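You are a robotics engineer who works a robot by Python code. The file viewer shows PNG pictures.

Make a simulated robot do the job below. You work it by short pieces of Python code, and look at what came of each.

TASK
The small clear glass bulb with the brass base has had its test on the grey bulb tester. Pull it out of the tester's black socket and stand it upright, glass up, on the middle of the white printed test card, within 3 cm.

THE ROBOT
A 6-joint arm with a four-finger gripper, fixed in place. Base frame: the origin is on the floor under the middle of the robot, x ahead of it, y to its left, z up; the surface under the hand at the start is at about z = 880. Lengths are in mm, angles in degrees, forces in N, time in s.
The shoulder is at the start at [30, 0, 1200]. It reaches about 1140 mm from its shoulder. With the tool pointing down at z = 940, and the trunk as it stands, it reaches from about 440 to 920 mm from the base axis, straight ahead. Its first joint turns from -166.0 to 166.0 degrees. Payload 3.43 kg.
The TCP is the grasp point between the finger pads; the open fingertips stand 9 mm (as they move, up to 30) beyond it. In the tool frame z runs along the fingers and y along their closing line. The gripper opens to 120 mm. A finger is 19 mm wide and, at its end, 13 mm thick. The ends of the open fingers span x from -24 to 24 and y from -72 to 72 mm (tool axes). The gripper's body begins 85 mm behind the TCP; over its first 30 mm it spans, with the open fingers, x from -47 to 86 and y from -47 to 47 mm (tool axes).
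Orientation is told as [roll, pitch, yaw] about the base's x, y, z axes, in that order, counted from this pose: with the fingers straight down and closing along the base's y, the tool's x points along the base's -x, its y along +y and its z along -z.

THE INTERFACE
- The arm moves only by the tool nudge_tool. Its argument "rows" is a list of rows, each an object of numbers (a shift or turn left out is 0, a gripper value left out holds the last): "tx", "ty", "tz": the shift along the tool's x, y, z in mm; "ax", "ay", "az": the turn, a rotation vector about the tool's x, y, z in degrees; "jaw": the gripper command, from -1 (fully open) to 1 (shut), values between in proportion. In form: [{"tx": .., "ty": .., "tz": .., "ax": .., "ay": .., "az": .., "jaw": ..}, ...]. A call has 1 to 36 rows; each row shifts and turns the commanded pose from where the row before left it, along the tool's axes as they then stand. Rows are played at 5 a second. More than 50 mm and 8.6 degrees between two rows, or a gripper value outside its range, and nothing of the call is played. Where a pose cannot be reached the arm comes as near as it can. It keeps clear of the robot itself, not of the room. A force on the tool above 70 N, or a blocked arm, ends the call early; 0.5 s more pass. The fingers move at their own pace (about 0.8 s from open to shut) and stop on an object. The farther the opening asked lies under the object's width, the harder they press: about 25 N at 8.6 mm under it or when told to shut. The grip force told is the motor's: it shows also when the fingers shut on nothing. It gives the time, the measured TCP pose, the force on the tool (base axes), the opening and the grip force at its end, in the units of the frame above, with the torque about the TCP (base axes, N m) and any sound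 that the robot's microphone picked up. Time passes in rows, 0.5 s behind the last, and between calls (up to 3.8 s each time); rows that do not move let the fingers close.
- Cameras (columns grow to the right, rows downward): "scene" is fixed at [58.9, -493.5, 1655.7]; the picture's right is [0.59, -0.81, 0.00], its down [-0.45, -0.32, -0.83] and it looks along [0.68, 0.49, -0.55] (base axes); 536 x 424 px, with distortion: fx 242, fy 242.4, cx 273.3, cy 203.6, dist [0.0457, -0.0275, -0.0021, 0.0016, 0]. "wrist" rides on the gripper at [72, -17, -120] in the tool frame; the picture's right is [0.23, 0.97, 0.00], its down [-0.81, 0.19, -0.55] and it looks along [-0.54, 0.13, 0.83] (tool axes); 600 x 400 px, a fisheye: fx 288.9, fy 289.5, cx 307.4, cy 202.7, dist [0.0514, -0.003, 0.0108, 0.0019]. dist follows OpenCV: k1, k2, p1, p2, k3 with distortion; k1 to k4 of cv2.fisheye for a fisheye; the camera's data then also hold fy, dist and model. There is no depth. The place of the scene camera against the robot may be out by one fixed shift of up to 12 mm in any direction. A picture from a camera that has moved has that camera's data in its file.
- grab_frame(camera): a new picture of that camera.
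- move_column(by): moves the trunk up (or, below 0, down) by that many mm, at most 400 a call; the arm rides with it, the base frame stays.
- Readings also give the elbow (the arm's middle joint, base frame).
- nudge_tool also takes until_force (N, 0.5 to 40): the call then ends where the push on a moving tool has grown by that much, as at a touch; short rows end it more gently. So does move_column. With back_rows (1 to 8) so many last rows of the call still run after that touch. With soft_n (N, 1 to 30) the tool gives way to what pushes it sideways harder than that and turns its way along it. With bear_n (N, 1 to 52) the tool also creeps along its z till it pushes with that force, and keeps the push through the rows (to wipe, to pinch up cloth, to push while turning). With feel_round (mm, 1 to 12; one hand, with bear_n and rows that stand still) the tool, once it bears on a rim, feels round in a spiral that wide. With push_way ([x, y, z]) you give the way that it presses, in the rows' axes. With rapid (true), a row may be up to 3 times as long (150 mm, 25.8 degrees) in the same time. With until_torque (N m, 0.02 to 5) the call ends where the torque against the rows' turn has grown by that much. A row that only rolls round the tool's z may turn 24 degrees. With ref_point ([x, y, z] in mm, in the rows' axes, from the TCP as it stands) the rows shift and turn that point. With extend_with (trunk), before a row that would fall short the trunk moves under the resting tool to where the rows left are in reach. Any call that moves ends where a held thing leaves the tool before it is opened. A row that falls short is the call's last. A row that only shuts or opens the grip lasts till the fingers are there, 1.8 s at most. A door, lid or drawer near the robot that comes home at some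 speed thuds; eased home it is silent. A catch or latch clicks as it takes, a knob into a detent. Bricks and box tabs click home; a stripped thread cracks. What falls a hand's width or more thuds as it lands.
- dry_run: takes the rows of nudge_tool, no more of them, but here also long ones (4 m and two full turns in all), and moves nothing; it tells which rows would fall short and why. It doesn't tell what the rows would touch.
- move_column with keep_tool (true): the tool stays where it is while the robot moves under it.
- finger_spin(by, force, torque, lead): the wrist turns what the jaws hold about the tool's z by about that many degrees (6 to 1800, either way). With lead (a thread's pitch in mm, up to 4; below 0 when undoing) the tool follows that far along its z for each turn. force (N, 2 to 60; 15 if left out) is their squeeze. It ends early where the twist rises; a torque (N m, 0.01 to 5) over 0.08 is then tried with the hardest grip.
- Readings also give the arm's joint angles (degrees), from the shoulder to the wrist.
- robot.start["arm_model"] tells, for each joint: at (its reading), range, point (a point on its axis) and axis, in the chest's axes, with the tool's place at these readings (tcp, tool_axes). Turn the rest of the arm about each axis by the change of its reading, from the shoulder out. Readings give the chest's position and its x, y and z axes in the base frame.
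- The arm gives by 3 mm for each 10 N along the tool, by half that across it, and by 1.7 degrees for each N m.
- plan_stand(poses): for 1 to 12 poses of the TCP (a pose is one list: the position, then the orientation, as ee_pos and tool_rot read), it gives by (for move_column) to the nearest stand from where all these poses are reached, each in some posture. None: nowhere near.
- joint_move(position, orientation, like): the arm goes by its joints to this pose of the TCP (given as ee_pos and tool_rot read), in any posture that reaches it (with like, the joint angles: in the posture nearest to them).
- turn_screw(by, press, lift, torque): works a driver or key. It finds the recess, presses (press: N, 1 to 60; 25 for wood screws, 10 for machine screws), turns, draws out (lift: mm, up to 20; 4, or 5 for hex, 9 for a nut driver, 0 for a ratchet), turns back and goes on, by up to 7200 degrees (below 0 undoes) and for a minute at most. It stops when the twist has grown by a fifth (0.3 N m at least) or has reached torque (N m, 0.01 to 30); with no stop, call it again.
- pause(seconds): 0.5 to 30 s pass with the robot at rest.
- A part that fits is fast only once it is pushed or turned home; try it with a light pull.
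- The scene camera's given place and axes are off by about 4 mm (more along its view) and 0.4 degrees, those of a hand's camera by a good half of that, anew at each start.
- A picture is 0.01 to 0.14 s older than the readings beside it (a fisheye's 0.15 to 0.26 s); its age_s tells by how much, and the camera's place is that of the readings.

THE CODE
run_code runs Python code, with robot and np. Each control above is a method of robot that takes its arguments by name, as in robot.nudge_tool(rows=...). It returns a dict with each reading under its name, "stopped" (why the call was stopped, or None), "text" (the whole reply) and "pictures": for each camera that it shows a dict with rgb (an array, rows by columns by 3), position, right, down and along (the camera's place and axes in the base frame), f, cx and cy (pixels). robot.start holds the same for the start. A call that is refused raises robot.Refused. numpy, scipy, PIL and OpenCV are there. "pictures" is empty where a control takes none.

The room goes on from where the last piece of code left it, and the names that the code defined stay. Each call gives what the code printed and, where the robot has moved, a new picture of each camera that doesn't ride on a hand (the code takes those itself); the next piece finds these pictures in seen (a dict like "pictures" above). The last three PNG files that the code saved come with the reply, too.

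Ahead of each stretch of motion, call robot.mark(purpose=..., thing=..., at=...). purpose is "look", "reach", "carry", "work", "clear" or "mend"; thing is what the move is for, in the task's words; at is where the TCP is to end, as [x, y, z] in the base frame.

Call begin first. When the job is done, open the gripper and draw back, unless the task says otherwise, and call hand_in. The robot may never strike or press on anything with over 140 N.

Request:
begin()

```text
The code runs in /workdir/runs/start0.
t: 0.0
ee_pos: [386.8, -356.6, 1288.1]
tool_rot: [0.0, 0.1, 0.0]
force: [-0.6, 0.2, 1.1]
wrist_torque: [0.02, -0.03, 0.02]
gripper_width: 119.9
grasp_force: 0.1
joint angles: [45.1, 3.9, 0.0, 102.3, 0.0, 90.0, -45.1]
elbow: [50.2, -19.2, 1616.4]
trunk travel left (down, up): [-186.0, 354.0]
chest position: [2.3, -0.9, 1198.6]
chest axes: [[1.0, -0.0004, -0.0017], [0.0004, 1.0, 0.0007], [0.0017, -0.0007, 1.0]]
at 0 s; pictures: scene
```

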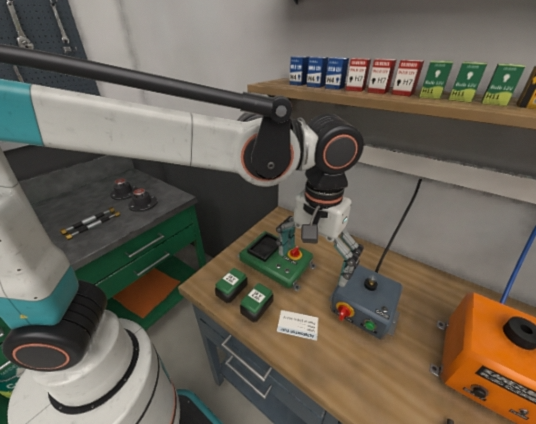

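```python
from PIL import Image
import cv2
s=robot.start
print(s.keys())
print(s['text'])
print(s['arm_model'])
sc=s['pictures']['scene']
print({k:v for k,v in sc.items() if k!='rgb'})
Image.fromarray(sc['rgb']).resize((1608,1272),Image.LANCZOS).save('scene0.png')
Image.fromarray(sc['rgb'][230:370,250:430]).resize((1440,1120),Image.BICUBIC).save('scene0z.png')
w=robot.grab_frame(camera='wrist')
wp=w['pictures']['wrist']
print({k:v for k,v in wp.items() if k!='rgb'})
Image.fromarray(wp['rgb']).resize((1500,1000),Image.LANCZOS).save('wrist0.png')
```

```text
dict_keys(['stopped', 'text', 't', 'ee_pos', 'tool_rot', 'force', 'wrist_torque', 'gripper_width', 'grasp_force', 'joint angles', 'elbow', 'trunk travel left (down, up)', 'chest position', 'chest axes', 'pictures', 'arm_model'])
t: 0.0
ee_pos: [386.8, -356.6, 1288.1]
tool_rot: [0.0, 0.1, 0.0]
force: [-0.6, 0.2, 1.1]
wrist_torque: [0.02, -0.03, 0.02]
gripper_width: 119.9
grasp_force: 0.1
joint angles: [45.1, 3.9, 0.0, 102.3, 0.0, 90.0, -45.1]
elbow: [50.2, -19.2, 1616.4]
trunk travel left (down, up): [-186.0, 354.0]
chest position: [2.3, -0.9, 1198.6]
chest axes: [[1.0, -0.0004, -0.0017], [0.0004, 1.0, 0.0007], [0.0017, -0.0007, 1.0]]
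{'at': [45.11, 3.85, 0.0, 102.25, 0.02, 89.97, -45.08], 'range': [[-164.0, 164.0], [-52.0, 84.0], [0.0, 0.0], [28.0, 167.0], [-164.0, 164.0], [-115.0, 115.0], [-172.0, 172.0]], 'point': [[28.3, 0.7, -174.2], [28.0, 0.9, 0.8], [33.7, -5.0, 125.3], [47.0, -18.6, 415.9], [312.0, -284.5, 335.0], [382.6, -355.4, 335.2], [382.7, -355.4, 270.2]], 'axis': [[0.0017, -0.0007, -1.0], [0.0, 0.0, 0.0], [0.0, 0.0, 0.0], [0.0, 0.0, 0.0], [0.7058, -0.7085, 0.0017], [0.7085, 0.7058, 0.0011], [0.0023, -0.0008, -1.0]], 'slides': [False, False, False, False, False, False, False], 'tcp': [383.1, -355.6, 92.2], 'tool_axes': [[-1.0, 0.0005, -0.0023], [0.0005, 1.0, -0.0008], [0.0023, -0.0008, -1.0]]}
{'position': array([  58.9, -493.5, 1655.7]), 'right': array([ 0.5855, -0.8107,  0.    ]), 'down': array([-0.447 , -0.3229, -0.8342]), 'along': array([ 0.6763,  0.4884, -0.5514]), 'f': 242.0, 'cx': 273.3, 'cy': 203.6, 'fy': 242.4, 'dist': array([ 0.0457, -0.0275, -0.0021,  0.0016,  0.    ]), 'model': 'radial', 'age_s': 0.09}
{'position': array([ 315.7, -373.8, 1408.2]), 'right': array([-2.311e-01,  9.729e-01,  9.000e-04]), 'down': array([0.8113, 0.1922, 0.5522]), 'along': array([ 0.5371,  0.1283, -0.8337]), 'f': 288.9, 'cx': 307.4, 'cy': 202.7, 'fy': 289.5, 'dist': array([ 0.0514, -0.003 ,  0.0108,  0.0019]), 'model': 'fisheye', 'age_s': 0.175}
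at 0 s; pictures: scene0.png, scene0z.png, wrist0.png
```

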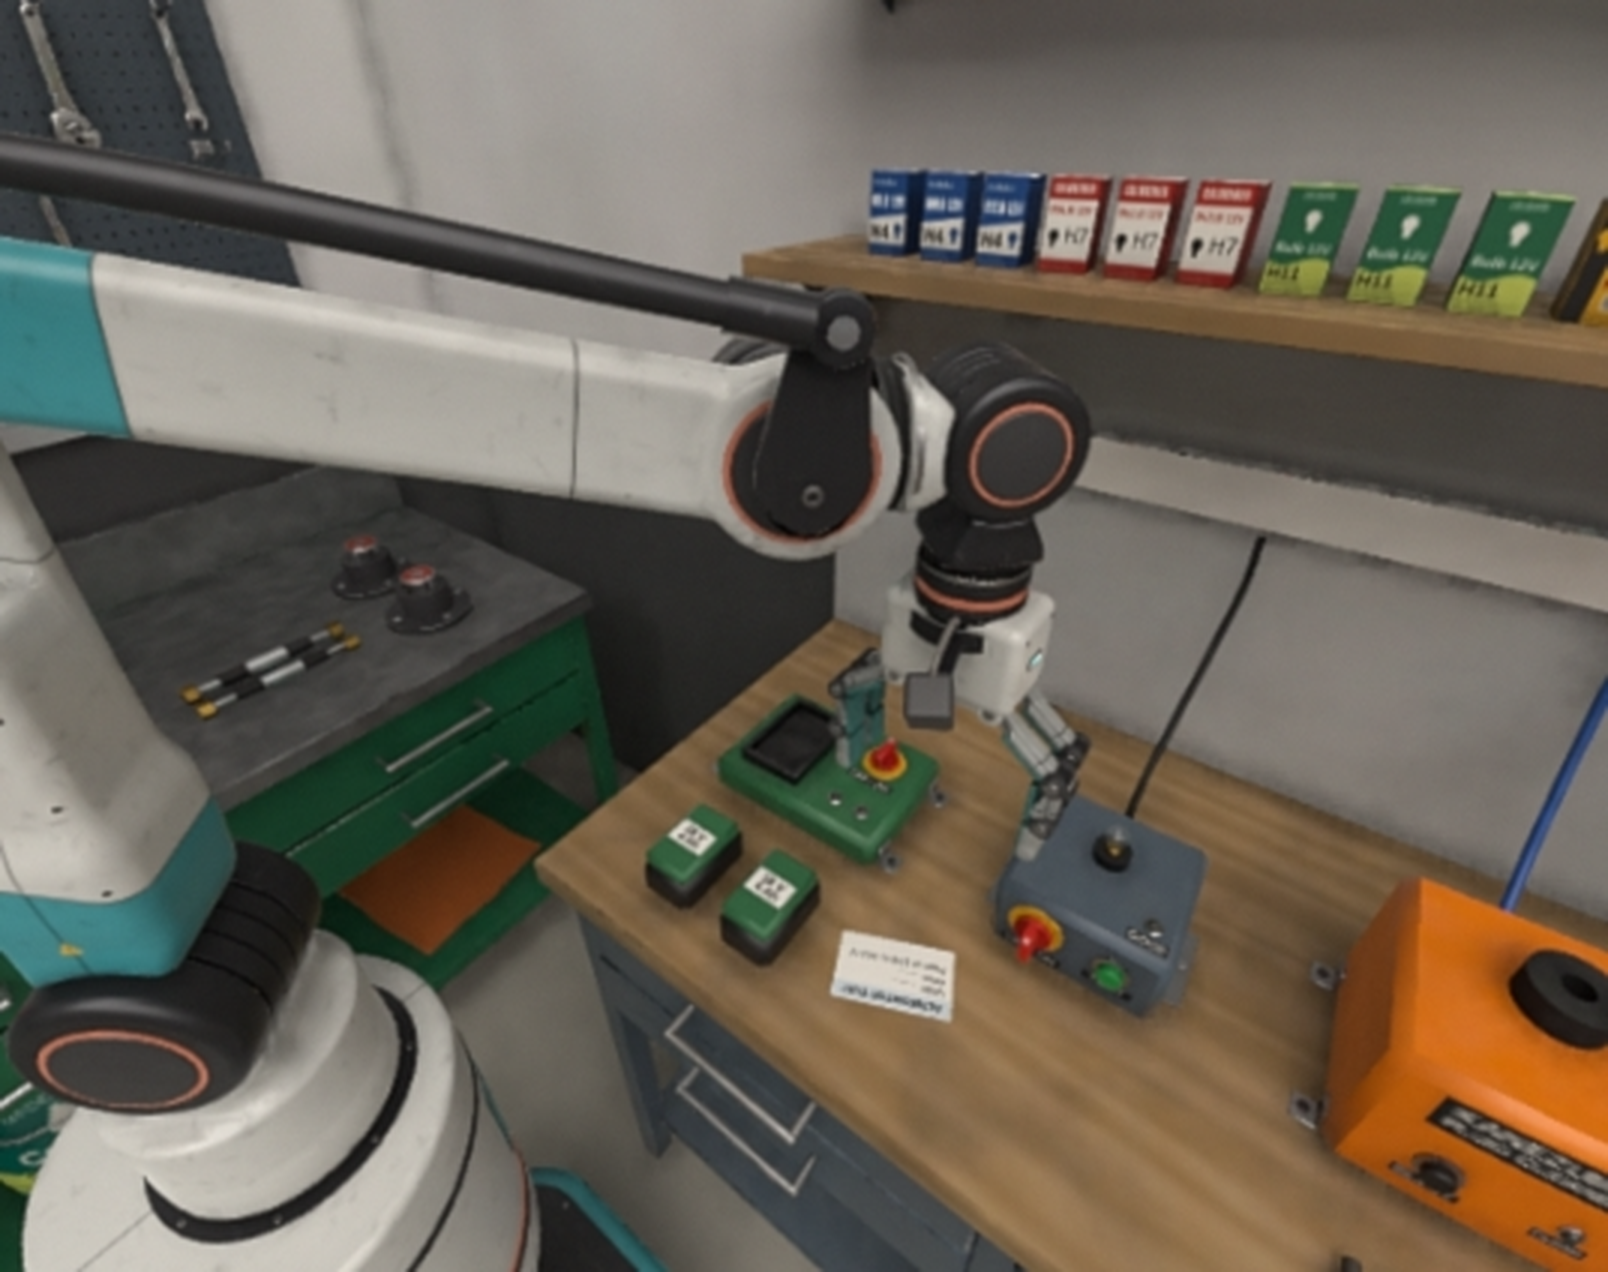

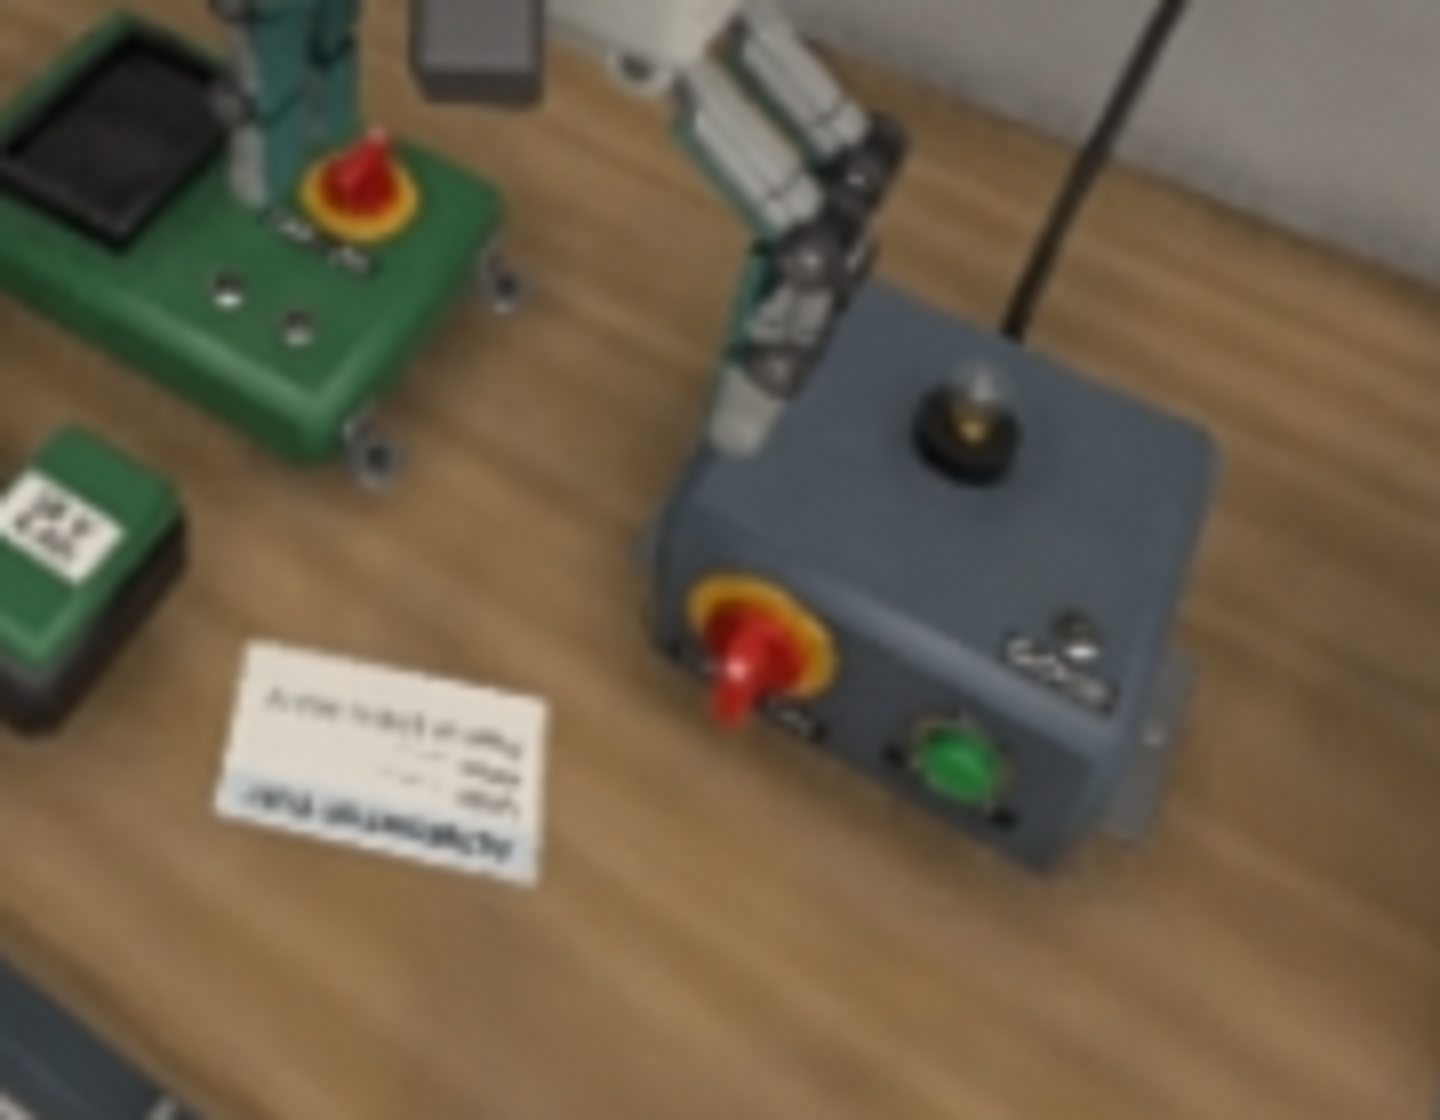

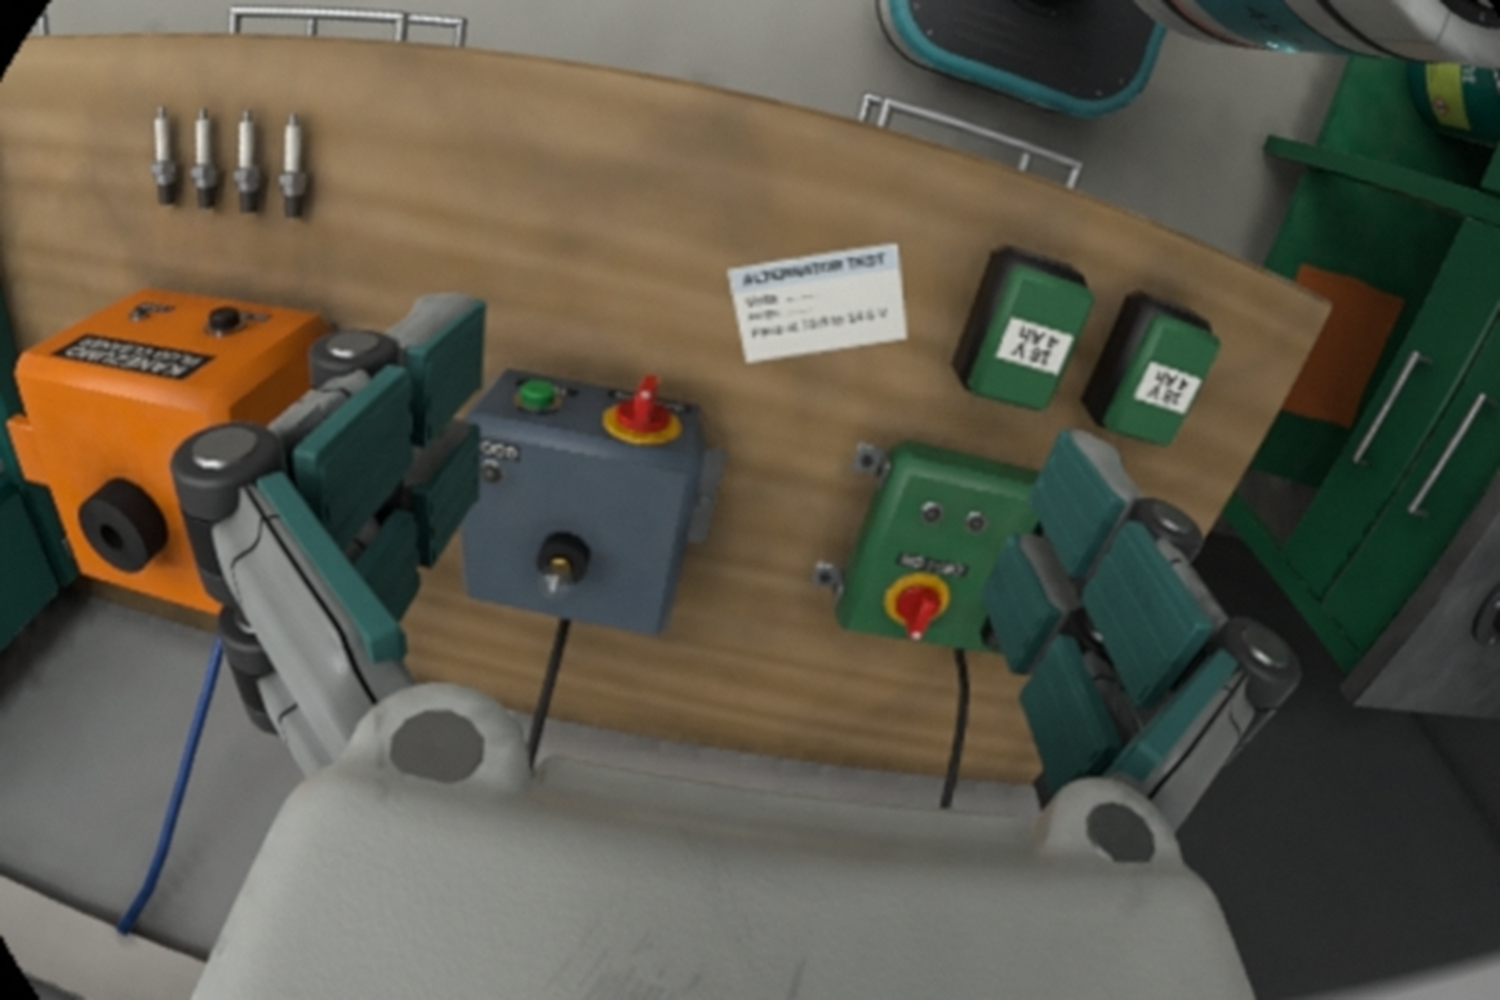

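```python
from scipy.spatial.transform import Rotation as R
def ray(c,u,v):
    K=np.array([[c['f'],0,c['cx']],[0,c['fy'],c['cy']],[0,0,1]])
    p=np.array([[[u,v]]],float)
    if c['model']=='fisheye': n=cv2.fisheye.undistortPoints(p,K,np.array(c['dist']))[0,0]
    else: n=cv2.undistortPoints(p,K,np.array(c['dist']))[0,0]
    d=n[0]*c['right']+n[1]*c['down']+c['along']
    return np.array(c['position']),d/np.linalg.norm(d)
def proj(c,P):
    P=np.atleast_2d(P).astype(float)
    K=np.array([[c['f'],0,c['cx']],[0,c['fy'],c['cy']],[0,0,1]])
    Q=(P-c['position'])@np.array([c['right'],c['down'],c['along']]).T
    if c['model']=='fisheye': uv,_=cv2.fisheye.projectPoints(Q[None],np.zeros(3),np.zeros(3),K,np.array(c['dist']))
    else: uv,_=cv2.projectPoints(Q[None],np.zeros(3),np.zeros(3),K,np.array(c['dist']))
    return uv.reshape(-1,2)
def tri(*rays):
    A=np.zeros((3,3));b=np.zeros(3)
    for o,d in rays:
        M=np.eye(3)-np.outer(d,d);A+=M;b+=M@o
    P=np.linalg.solve(A,b)
    return P.round(1),[round(float(np.linalg.norm(np.cross(P-o,d))),1) for o,d in rays]
def onz(r,z):
    o,d=r;return (o+d*(z-o[2])/d[2]).round(1)
def crop(c,u0,v0,u1,v1,k,name,grid=10):
    im=cv2.resize(np.ascontiguousarray(c['rgb'][v0:v1,u0:u1]),None,fx=k,fy=k,interpolation=cv2.INTER_CUBIC)
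    for u in range((u0//grid+1)*grid,u1,grid):
        x=int((u-u0+.5)*k);cv2.line(im,(x,0),(x,12),(255,255,0),1);cv2.putText(im,str(u),(x-14,26),0,.45,(255,255,0),1)
    for v in range((v0//grid+1)*grid,v1,grid):
        y=int((v-v0+.5)*k);cv2.line(im,(0,y),(12,y),(255,255,0),1);cv2.putText(im,str(v),(14,y+4),0,.45,(255,255,0),1)
    Image.fromarray(im).save(name);return im
S=lambda x,y:(250+x/8-.5,230+y/8-.5)
W=lambda x,y:(x/2.5-.5,y/2.5-.5)
for n,a,b in [('c1',(248,642),(907,338)),('c2',(549,700),(747,363)),('c3',(536,885),(727,269)),('c4',(216,812),(897,243)),('brass',(972,428),(561,566)),('glass',(980,385),(556,582)),('green',(958,765),(537,394)),('good',(1075,635),(491,472))]:
    r1=ray(sc,*S(*a));r2=ray(wp,*W(*b))
    print(n,tri(r1,r2),onz(r1,880),onz(r2,880))
crop(wp,195,195,255,255,16,'a.png');crop(sc,350,262,395,302,22,'b.png');
```

```text
c1 (array([ 470.5, -228.9,  901.5]), [2.5, 2.5]) [ 481.7 -218.8  880. ] [ 477.7 -225.3  880. ]
c2 (array([ 515. , -343.2,  912.3]), [0.0, 0.0]) [ 534.8 -336.7  880. ] [ 528.  -341.2  880. ]
c3 (array([ 450.6, -371.7,  904.7]), [0.5, 0.5]) [ 463.2 -367.3  880. ] [ 457.6 -372.1  880. ]
c4 (array([ 403.9, -258.4,  901. ]), [1.8, 1.8]) [ 413.  -250.1  880. ] [ 408.  -255.4  880. ]
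brass (array([ 653.9, -446.5, 1013.8]), [1.5, 1.5]) [ 780.4 -437.1  880. ] [ 766.1 -470.5  880. ]
glass (array([ 647. , -444.6, 1042.2]), [3.5, 3.5]) [ 808.6 -432.2  880. ] [ 787.3 -474.3  880. ]
green (array([ 549.2, -484.7,  962.1]), [1.0, 1.0]) [ 608.4 -484.2  880. ] [ 591.  -504.4  880. ]
good (array([ 595.1, -504. , 1001.2]), [1.7, 1.7]) [ 696.8 -506.6  880. ] [ 675.8 -541.6  880. ]
at 0 s; pictures: a.png, b.png
```

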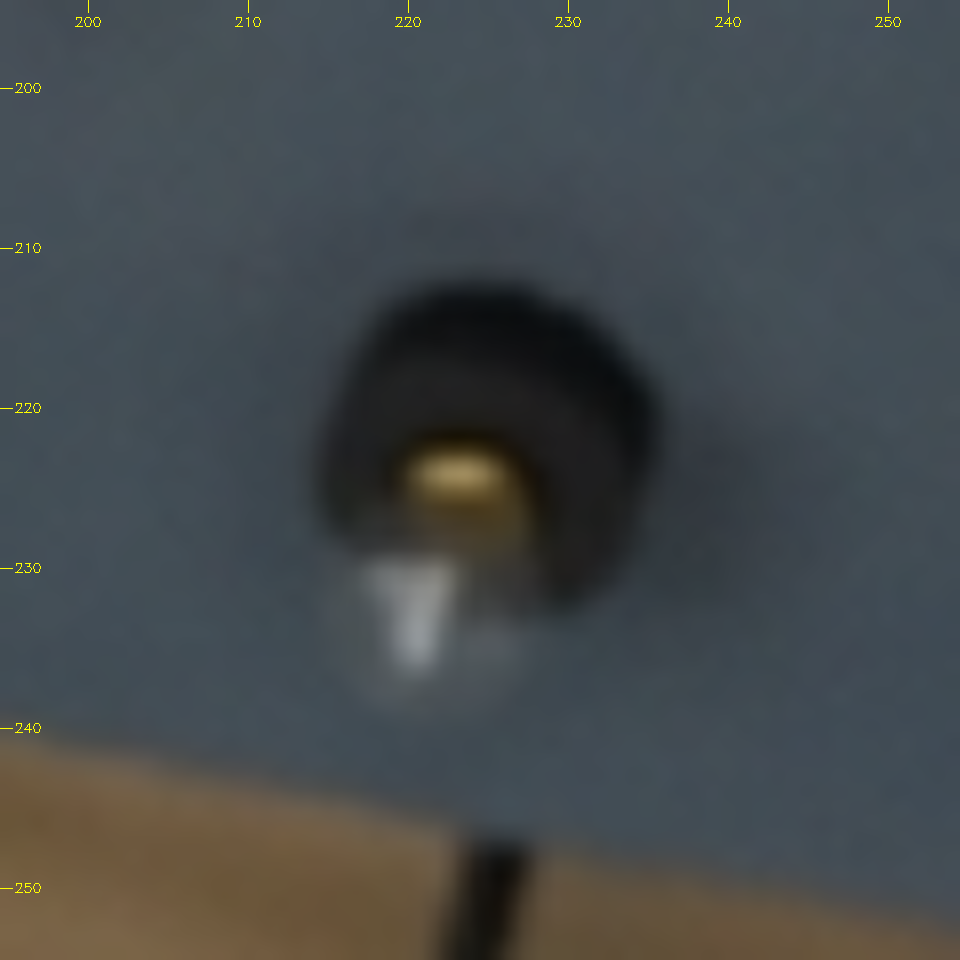

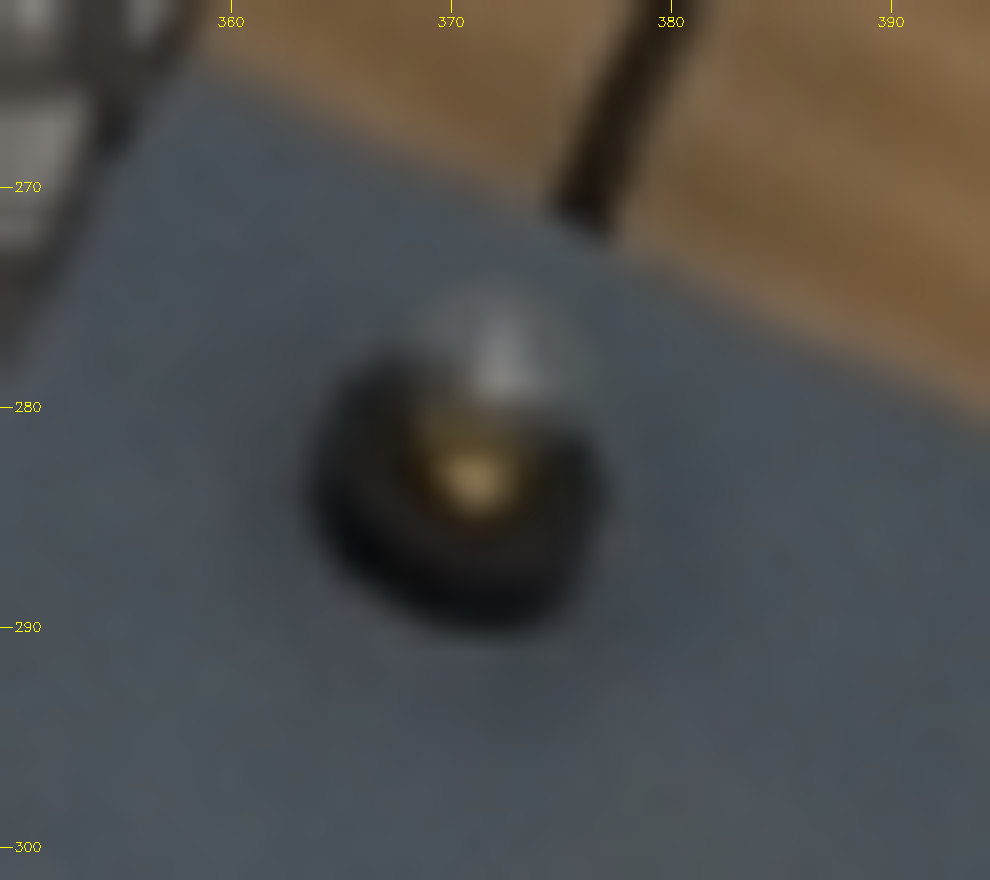

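```python
S3=lambda x,y:(x/3-.5,y/3-.5)
for p in [(836,620),(1200,775),(1420,875),(1600,925),(540,865),(1030,1265)]:
    print(p,onz(ray(sc,*S3(*p)),880),onz(ray(sc,*S3(*p)),900))
for p in [(540,718),(800,755),(1030,785),(1330,300),(700,80)]:
    print(p,onz(ray(wp,*W(*p)),880),onz(ray(wp,*W(*p)),900))
def onx(r,x):
    o,d=r;return (o+d*(x-o[0])/d[0]).round(1)
for n,p in [('shelf back left',(865,235)),('shelf front left top',(745,255)),('front left bot',(745,280)),('front right top',(1600,352)),('front right bot',(1600,385)),('duct top',(1100,437)),('duct bot',(1100,490))]:
    print(n,[onx(ray(sc,*S3(*p)),x) for x in (700,750,800,900,930)])
```

```text
(836, 620) [1005.1  155.4  880. ] [980.7 138.7 900. ]
(1200, 775) [ 984.4 -493.9  880. ] [ 960.6 -493.9  900. ]
(1420, 875) [ 964.2 -750.3  880. ] [ 940.8 -743.7  900. ]
(1600, 925) [1002.3 -924.9  880. ] [ 978.  -913.8  900. ]
(540, 865) [332.8 143.1 880. ] [325.7 126.7 900. ]
(1030, 1265) [ 326.8 -508.9  880. ] [ 319.9 -508.5  900. ]
(540, 718) [1001.4 -484.6  880. ] [ 975.5 -480.4  900. ]
(800, 755) [ 988.5 -176.7  880. ] [ 963.1 -184.2  900. ]
(1030, 785) [1001.1  141.   880. ] [975.2 121.5 900. ]
(1330, 300) [328.2 137.9 880. ] [327.7 118.5 900. ]
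(700, 80) [ 327.8 -419.2  880. ] [ 327.3 -417.5  900. ]
shelf back left [array([ 700. ,  -80.1, 1570.8]), array([ 750. ,  -47.8, 1564.2]), array([ 800. ,  -15.6, 1557.6]), array([ 900. ,   48.9, 1544.3]), array([ 930. ,   68.3, 1540.4])]
shelf front left top [array([ 700. ,   68.8, 1542.8]), array([ 750. ,  112.6, 1534. ]), array([ 800. ,  156.5, 1525.2]), array([ 900. ,  244.2, 1507.6]), array([ 930. ,  270.5, 1502.3])]
front left bot [array([ 700. ,   70.7, 1518.9]), array([ 750. ,  114.7, 1508.2]), array([ 800. ,  158.7, 1497.5]), array([ 900. ,  246.7, 1476.2]), array([ 930. ,  273.1, 1469.8])]
front right top [array([ 700. , -604.4, 1540.2]), array([ 750. , -613. , 1531.2]), array([ 800. , -621.7, 1522.2]), array([ 900. , -639. , 1504.2]), array([ 930. , -644.2, 1498.8])]
front right bot [array([ 700. , -612.3, 1521.9]), array([ 750. , -621.5, 1511.4]), array([ 800. , -630.8, 1501. ]), array([ 900. , -649.3, 1480.1]), array([ 930. , -654.9, 1473.9])]
duct top [array([ 700. , -329.2, 1430.7]), array([ 750. , -316.3, 1413.2]), array([ 800. , -303.5, 1395.6]), array([ 900. , -277.9, 1360.5]), array([ 930. , -270.2, 1350. ])]
duct bot [array([ 700. , -339.4, 1383.9]), array([ 750. , -327.3, 1362.7]), array([ 800. , -315.3, 1341.5]), array([ 900. , -291.3, 1299.1]), array([ 930. , -284.1, 1286.3])]
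at 0 s; pictures: none, as the robot has not moved
```

```python
R0=np.diag([-1.,1,-1])
def Rt(rpy): return R.from_euler('xyz',rpy,degrees=True).as_matrix()@R0
last=robot.start
def jaw(w): return float(1-2*w/120)
def mkrows(p1,rpy1=None,n=None,w=None,start=None,vmax=40):
    st=start or last
    p0=np.array(st['ee_pos'],float);A=Rt(st['tool_rot']);B=A if rpy1 is None else Rt(rpy1)
    p1=np.array(p1,float);rv=R.from_matrix(A.T@B).as_rotvec()
    if n is None: n=max(2,int(np.ceil(max(np.linalg.norm(p1-p0)*1.5/vmax,np.degrees(np.linalg.norm(rv))*1.5/7))))
    t=np.linspace(0,1,n+1);s=3*t**2-2*t**3
    rows=[]
    for i in range(n):
        C=A@R.from_rotvec(rv*s[i]).as_matrix();ds=s[i+1]-s[i]
        d=C.T@((p1-p0)*ds);a=np.degrees(rv*ds)
        r=dict(tx=d[0],ty=d[1],tz=d[2],ax=a[0],ay=a[1],az=a[2]);r={k:float(v) for k,v in r.items()}
        if w is not None: r['jaw']=jaw(w)
        rows.append(r)
    return rows
def go(rows,**k):
    global last
    last=robot.nudge_tool(rows=rows,**k);print(last['text']);return last
def wrist(name=None):
    p=robot.grab_frame(camera='wrist')['pictures']['wrist']
    if name: Image.fromarray(p['rgb']).resize((1500,1000),Image.LANCZOS).save(name)
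    return p
T=[666,-448,1105]
rows=mkrows(T,[0,0,0],w=50)
print(robot.dry_run(rows=rows)['text'])
print(robot.plan_stand(poses=[[666,-448,1105,0,0,0],[666,-448,1020,0,0,0],[468,-298,930,0,0,0],[468,-298,1000,0,0,0]])['text'])
robot.mark(purpose='reach',thing='small clear glass bulb',at=T)
go(rows)
w1=wrist('w1.png');st1=last
```

```text
every row is in reach
by: 0.0
t: 3.6
ee_pos: [666.0, -447.0, 1107.4]
tool_rot: [0.1, 0.2, 0.0]
force: [-1.1, 0.6, 0.5]
wrist_torque: [0.01, -0.05, -0.04]
gripper_width: 50.0
grasp_force: 0.1
joint angles: [35.2, 48.1, 0.0, 108.7, 0.0, 90.0, -35.1]
elbow: [284.4, -178.3, 1475.1]
joints allow a turn about the tool's z of: [200.0, -130.0]
trunk travel left (down, up): [-186.0, 354.0]
chest position: [3.7, -1.6, 1199.6]
chest axes: [[1.0, 0.0, -0.0033], [0.0, 1.0, 0.0015], [0.0033, -0.0015, 1.0]]
at 4 s; pictures: scene, w1.png
```

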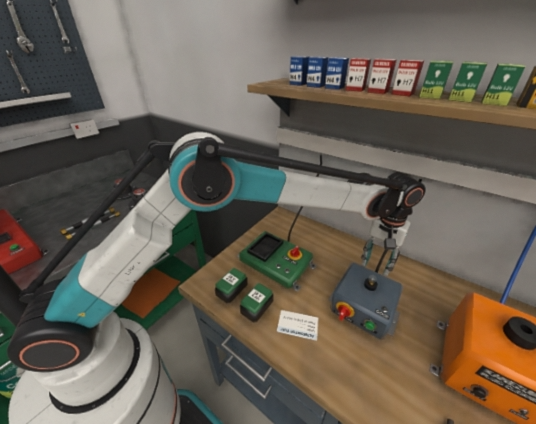

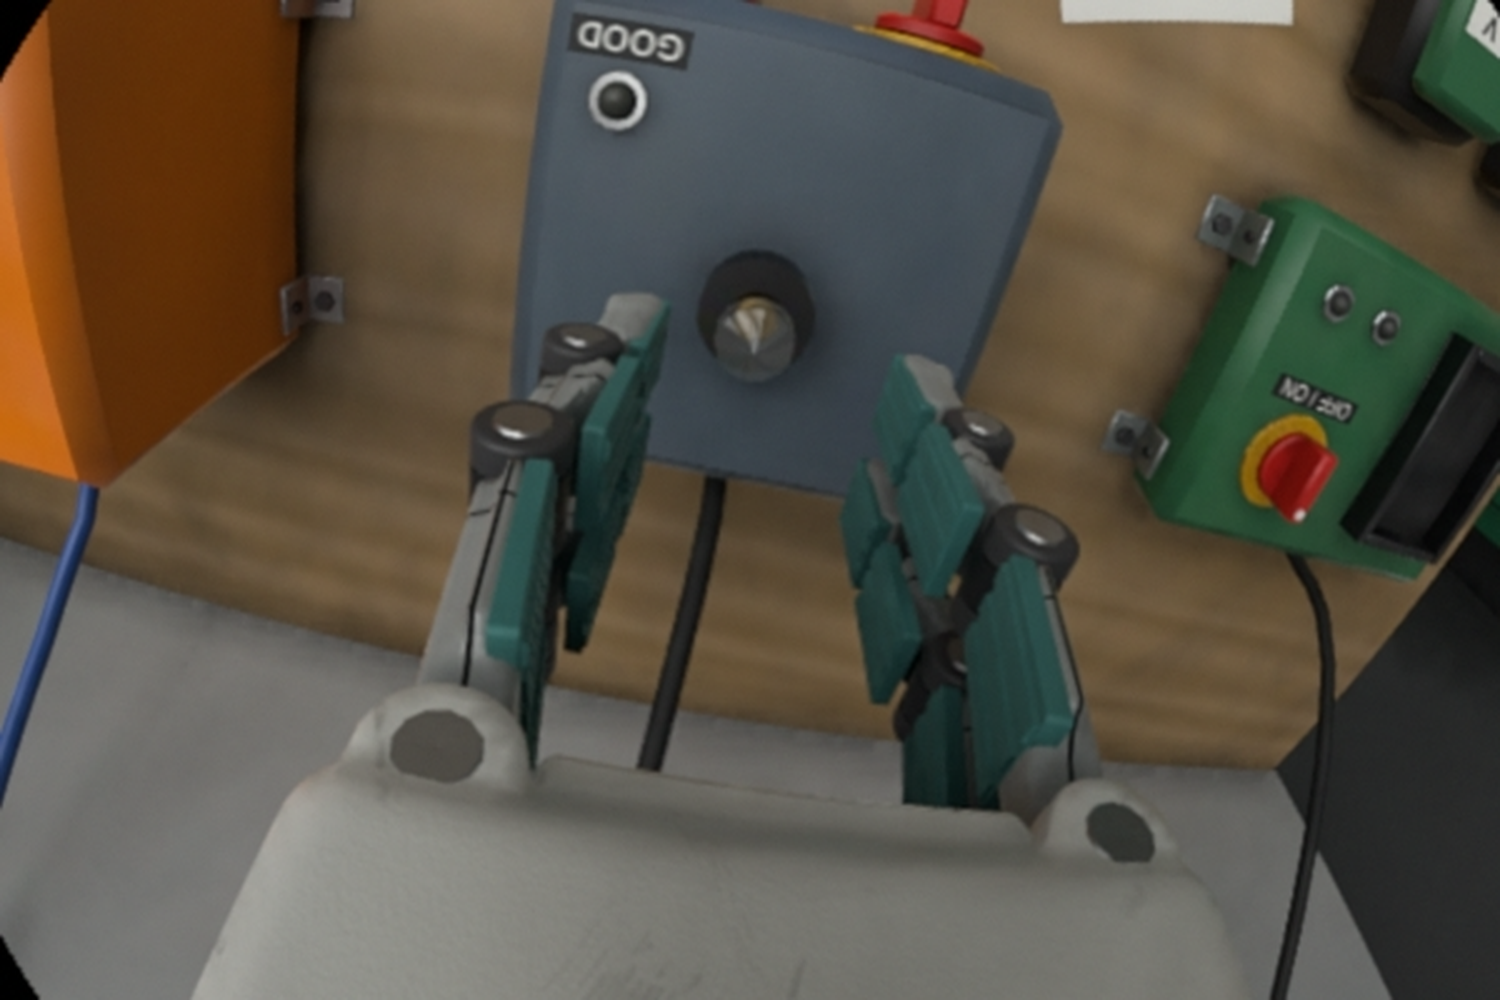

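```python
def wavg(n=6):
    ps=[wrist() for _ in range(n)];p=dict(ps[-1]);p['rgb']=np.mean([q['rgb'] for q in ps],0).astype(np.uint8);return p
w1=wavg(4)
print({k:v for k,v in w1.items() if k!='rgb'})
def bright(c,g=0.7):
    p=dict(c);p['rgb']=(255*(c['rgb']/255.)**g).astype(np.uint8);return p
crop(bright(w1),268,92,338,162,14,'a.png');crop(bright(w1),210,105,420,290,6,'b.png');
sc1=seen['scene'];crop(sc1,345,215,420,300,13,'c.png');
```

```text
{'position': array([ 593.9, -464.1, 1227.6]), 'right': array([-0.2289,  0.9734,  0.0018]), 'down': array([0.8124, 0.19  , 0.5512]), 'along': array([ 0.5362,  0.1277, -0.8344]), 'f': 288.9, 'cx': 307.4, 'cy': 202.7, 'fy': 289.5, 'dist': array([ 0.0514, -0.003 ,  0.0108,  0.0019]), 'model': 'fisheye', 'age_s': 0.168}
at 4 s; pictures: a.png, b.png, c.png
```

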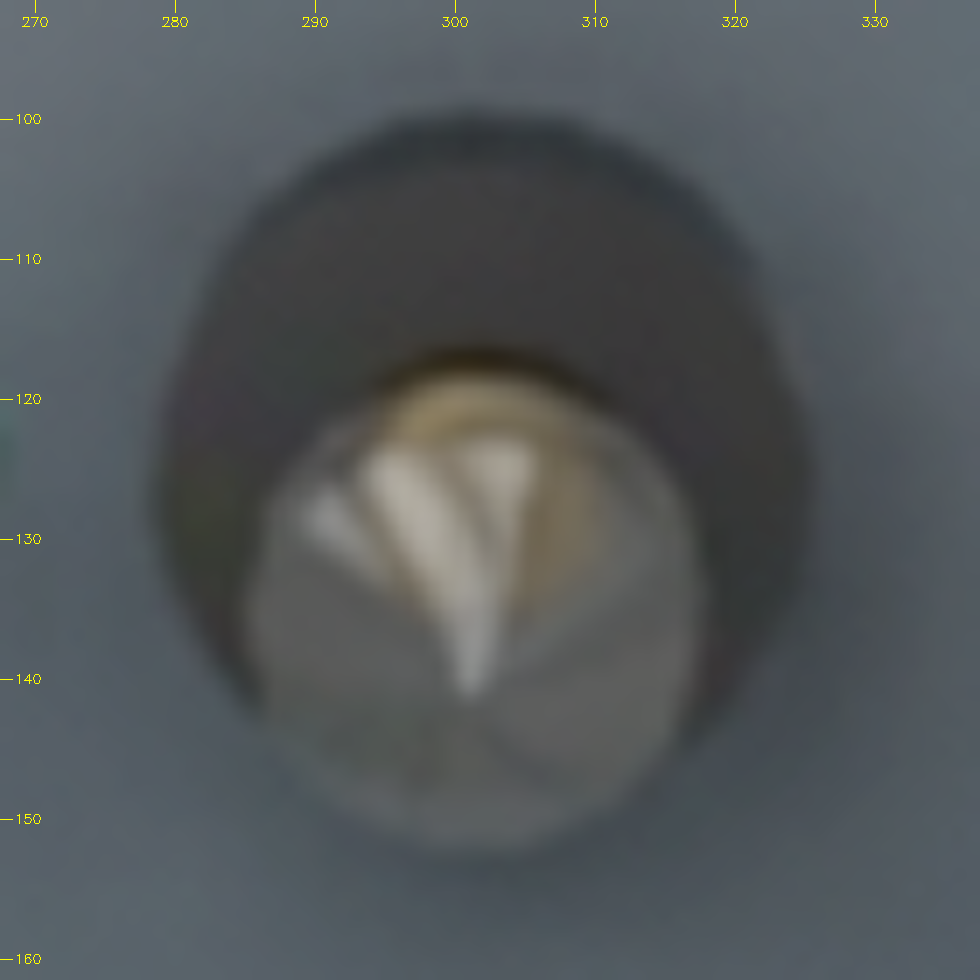

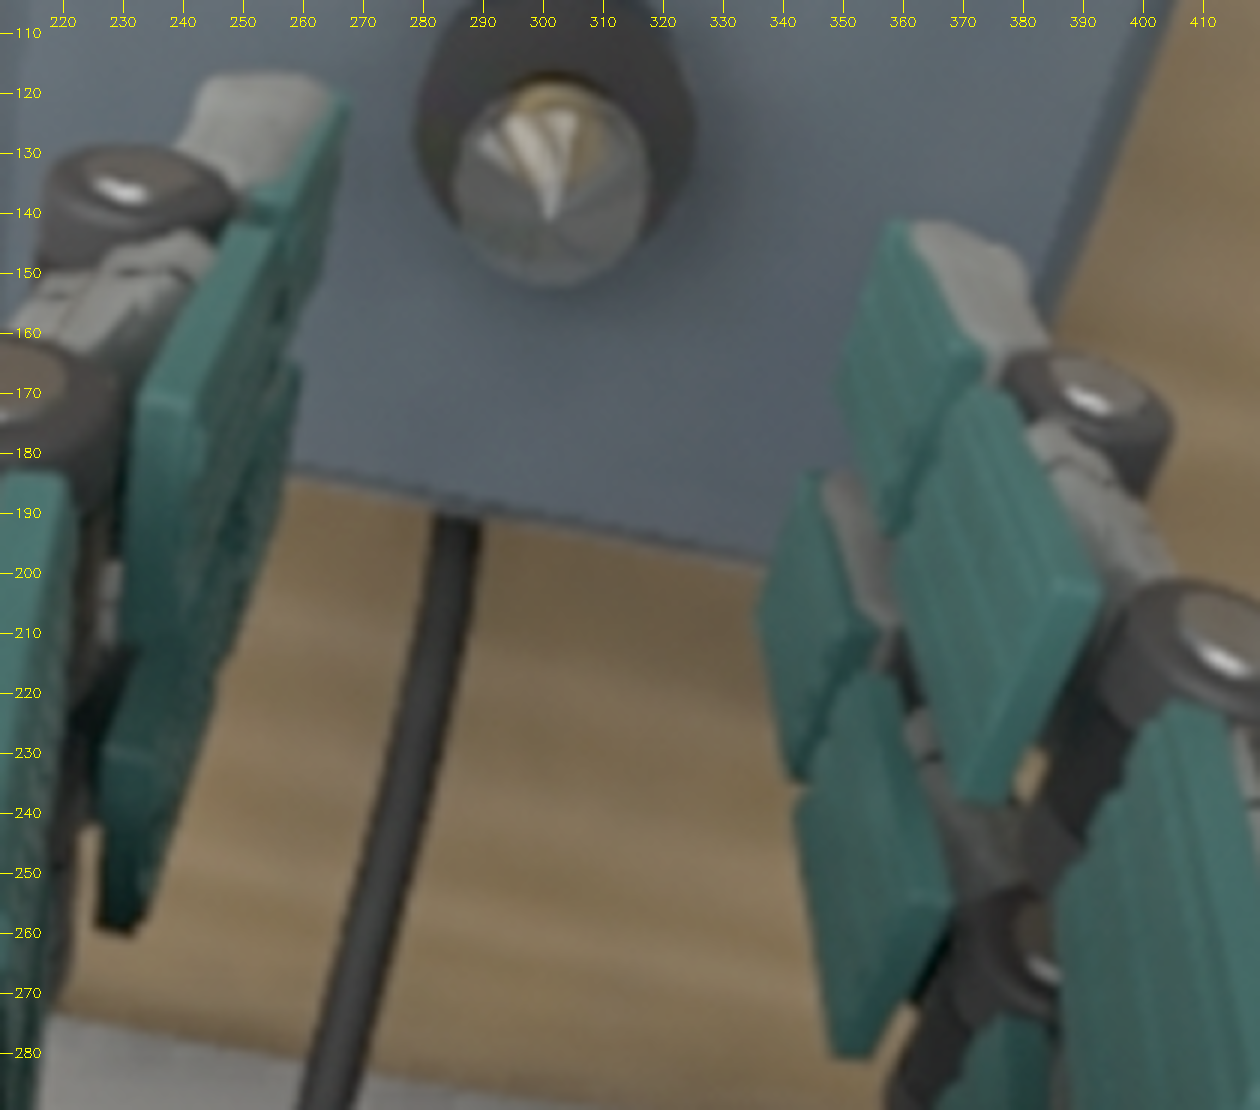

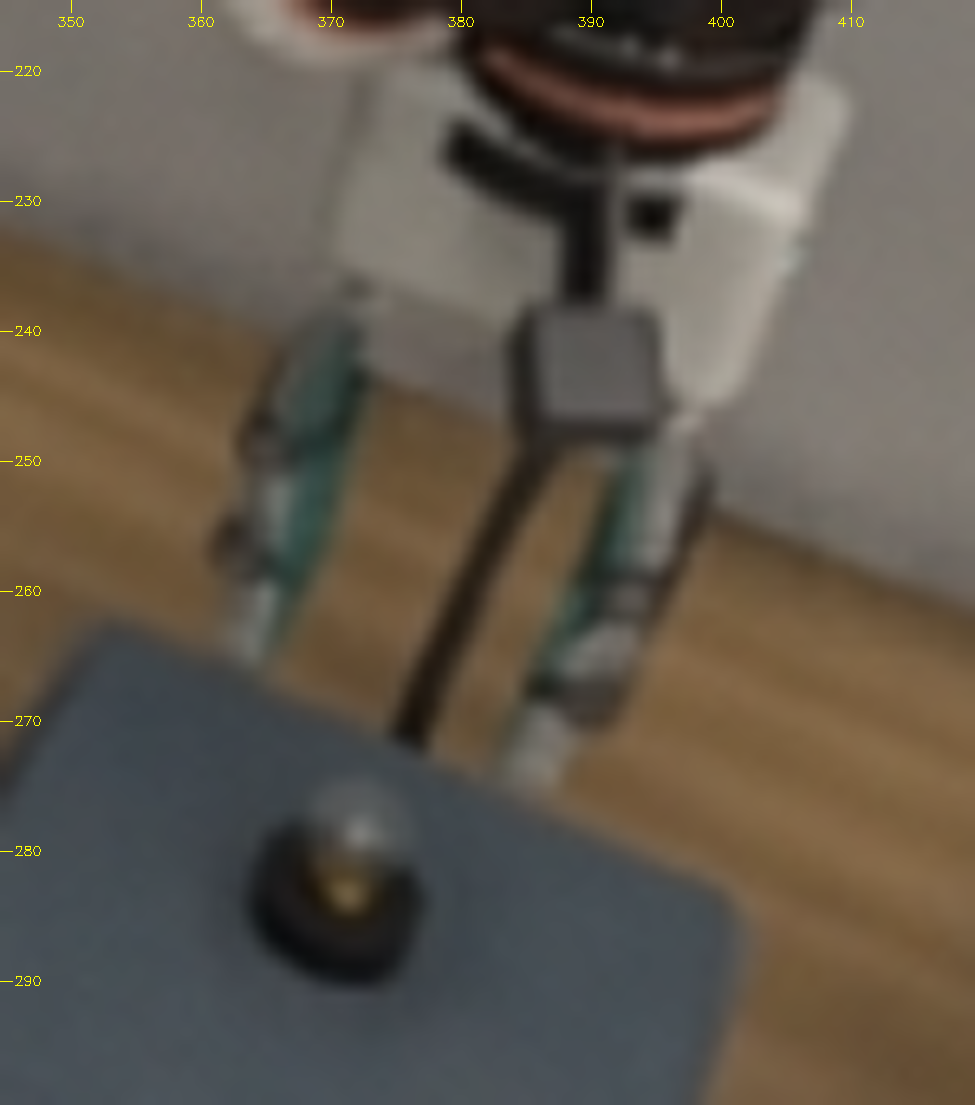

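```python
g=tri(ray(wp,221.6,232.2),ray(w1,301.5,135.6));print('glass',g)
print('glass w/ scene',tri(ray(sc,372.2,278.1),ray(w1,301.5,135.6)))
s_=tri(ray(wp,224.2,224.9),ray(w1,302,126));print('socket top',s_)
print('good',tri(ray(wp,*W(491,472)),ray(w1,*W(617,100))))
print('card c1',tri(ray(wp,*W(907,338)),ray(w1,*W(1292,25))))
print('card c2',tri(ray(wp,*W(747,363)),ray(w1,*W(1062,23))))
print('screw',tri(ray(wp,*W(866,458)),ray(w1,*W(1222,223))),tri(ray(wp,*W(825,575)),ray(w1,*W(1125,435))))
def ang(c,a,b): return np.arccos(ray(c,*a)[1]@ray(c,*b)[1])
print('glass dia',ang(w1,(285,135.6),(318,135.6))*np.linalg.norm(g[0]-w1['position']),ang(w1,(301.5,118.5),(301.5,152.6))*np.linalg.norm(g[0]-w1['position']))
print('sock dia',ang(w1,(278.3,126),(325.6,126))*np.linalg.norm(s_[0]-w1['position']))
def toolray(c,st,u,v):
    o,d=ray(c,u,v);A=Rt(st['tool_rot']);return A.T@(o-np.array(st['ee_pos'])),A.T@d
def ony(r,y):
    o,d=r;return (o+d*(y-o[1])/d[1]).round(1)
for p in [(357.5,141.5),(349,167),(356,193),(368,163),(344,183.5),(335.5,206),(341,234),(370,170),(385,201),(369,238),(359,197)]:
    print(p,ony(toolray(w1,st1,*p),25))
print('left tip',onx(toolray(w1,st1,267.5,121),24),'right',onx(toolray(w1,st1,357.5,141.5),24))
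for n,p in [('pole',(301,141.5)),('brass front',(301.7,116.3)),('sock top front',(302,103.2)),('sock bottom front',(302,99))]:
    print(n,[onz(ray(w1,*p),z) for z in (980,990,1000,1010,1020,1030)])
```

```text
glass (array([ 673.4, -450.2, 1007.8]), [0.5, 0.5])
glass w/ scene (array([ 667.7, -447.8, 1024. ]), [3.1, 3.1])
socket top (array([ 672.2, -450.2,  987.2]), [0.3, 0.3])
good (array([ 610.9, -511.4,  975.2]), [0.0, 0.0])
card c1 (array([ 478.7, -224.1,  878.2]), [0.8, 0.8])
card c2 (array([ 529.2, -340.9,  877.1]), [0.2, 0.2])
screw (array([ 588.8, -224.1,  881.3]), [1.8, 1.8]) (array([ 719.7, -223.1,  879.3]), [1.9, 1.9])
glass dia 26.427835160930712 27.346293471760838
sock dia 40.81146955609789
(357.5, 141.5) [19.9 25.  35. ]
(349, 167) [ 3.  25.  34.8]
(356, 193) [ 3.  25.   5.2]
(368, 163) [21.1 25.   4. ]
(344, 183.5) [-7.9 25.  33.4]
(335.5, 206) [-26.1  25.   35. ]
(341, 234) [-23.8  25.    4. ]
(370, 170) [20.6 25.  -2.2]
(385, 201) [ 22.1  25.  -30.6]
(369, 238) [  4.1  25.  -31.3]
(359, 197) [ 4.8 25.  -1.3]
left tip [ 24.  -26.6  23.3] right [24.  21.7 22.9]
pole [array([ 689.4, -447.2,  980. ]), array([ 685.5, -447.8,  990. ]), array([ 681.7, -448.5, 1000. ]), array([ 677.8, -449.2, 1010. ]), array([ 674. , -449.9, 1020. ]), array([ 670.1, -450.6, 1030. ])]
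brass front [array([ 666. , -451.8,  980. ]), array([ 663.1, -452.3,  990. ]), array([ 660.2, -452.8, 1000. ]), array([ 657.3, -453.3, 1010. ]), array([ 654.3, -453.8, 1020. ]), array([ 651.4, -454.3, 1030. ])]
sock top front [array([ 654.4, -454.2,  980. ]), array([ 651.9, -454.6,  990. ]), array([ 649.5, -455. , 1000. ]), array([ 647.1, -455.4, 1010. ]), array([ 644.6, -455.8, 1020. ]), array([ 642.2, -456.2, 1030. ])]
sock bottom front [array([ 650.7, -455. ,  980. ]), array([ 648.4, -455.4,  990. ]), array([ 646.2, -455.7, 1000. ]), array([ 643.9, -456.1, 1010. ]), array([ 641.6, -456.5, 1020. ]), array([ 639.3, -456.8, 1030. ])]
at 4 s; pictures: none, as the robot has not moved
```

```python
T=[673.8,-448.2,1026]
robot.mark(purpose='reach',thing='small clear glass bulb',at=T)
go(mkrows(T,[0,0,0],n=8,w=42))
w2=wavg(4);st2=last
crop(bright(w2),215,105,405,275,6,'b.png');crop(bright(w2),255,125,345,215,12,'a.png');
print(proj(w2,[[673.4,-450.2,1007.8],[672.2,-450.2,987.2]]))
```

```text
t: 5.5
ee_pos: [673.9, -448.2, 1025.6]
tool_rot: [-0.1, 0.0, -0.1]
force: [0.4, 0.1, -0.1]
wrist_torque: [0.02, 0.0, 0.01]
gripper_width: 41.9
grasp_force: 0.1
joint angles: [34.9, 53.8, 0.0, 116.6, -0.1, 89.6, -34.8]
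elbow: [305.8, -192.7, 1447.2]
joints allow a turn about the tool's z of: [200.0, -130.0]
trunk travel left (down, up): [-186.0, 354.0]
chest position: [4.0, -1.9, 1199.6]
chest axes: [[1.0, 0.0, -0.0036], [0.0, 1.0, 0.0017], [0.0036, -0.0017, 1.0]]
[[306.10524993 176.49203557]
 [306.81422553 158.41772692]]
at 6 s; pictures: scene, b.png, a.png
```

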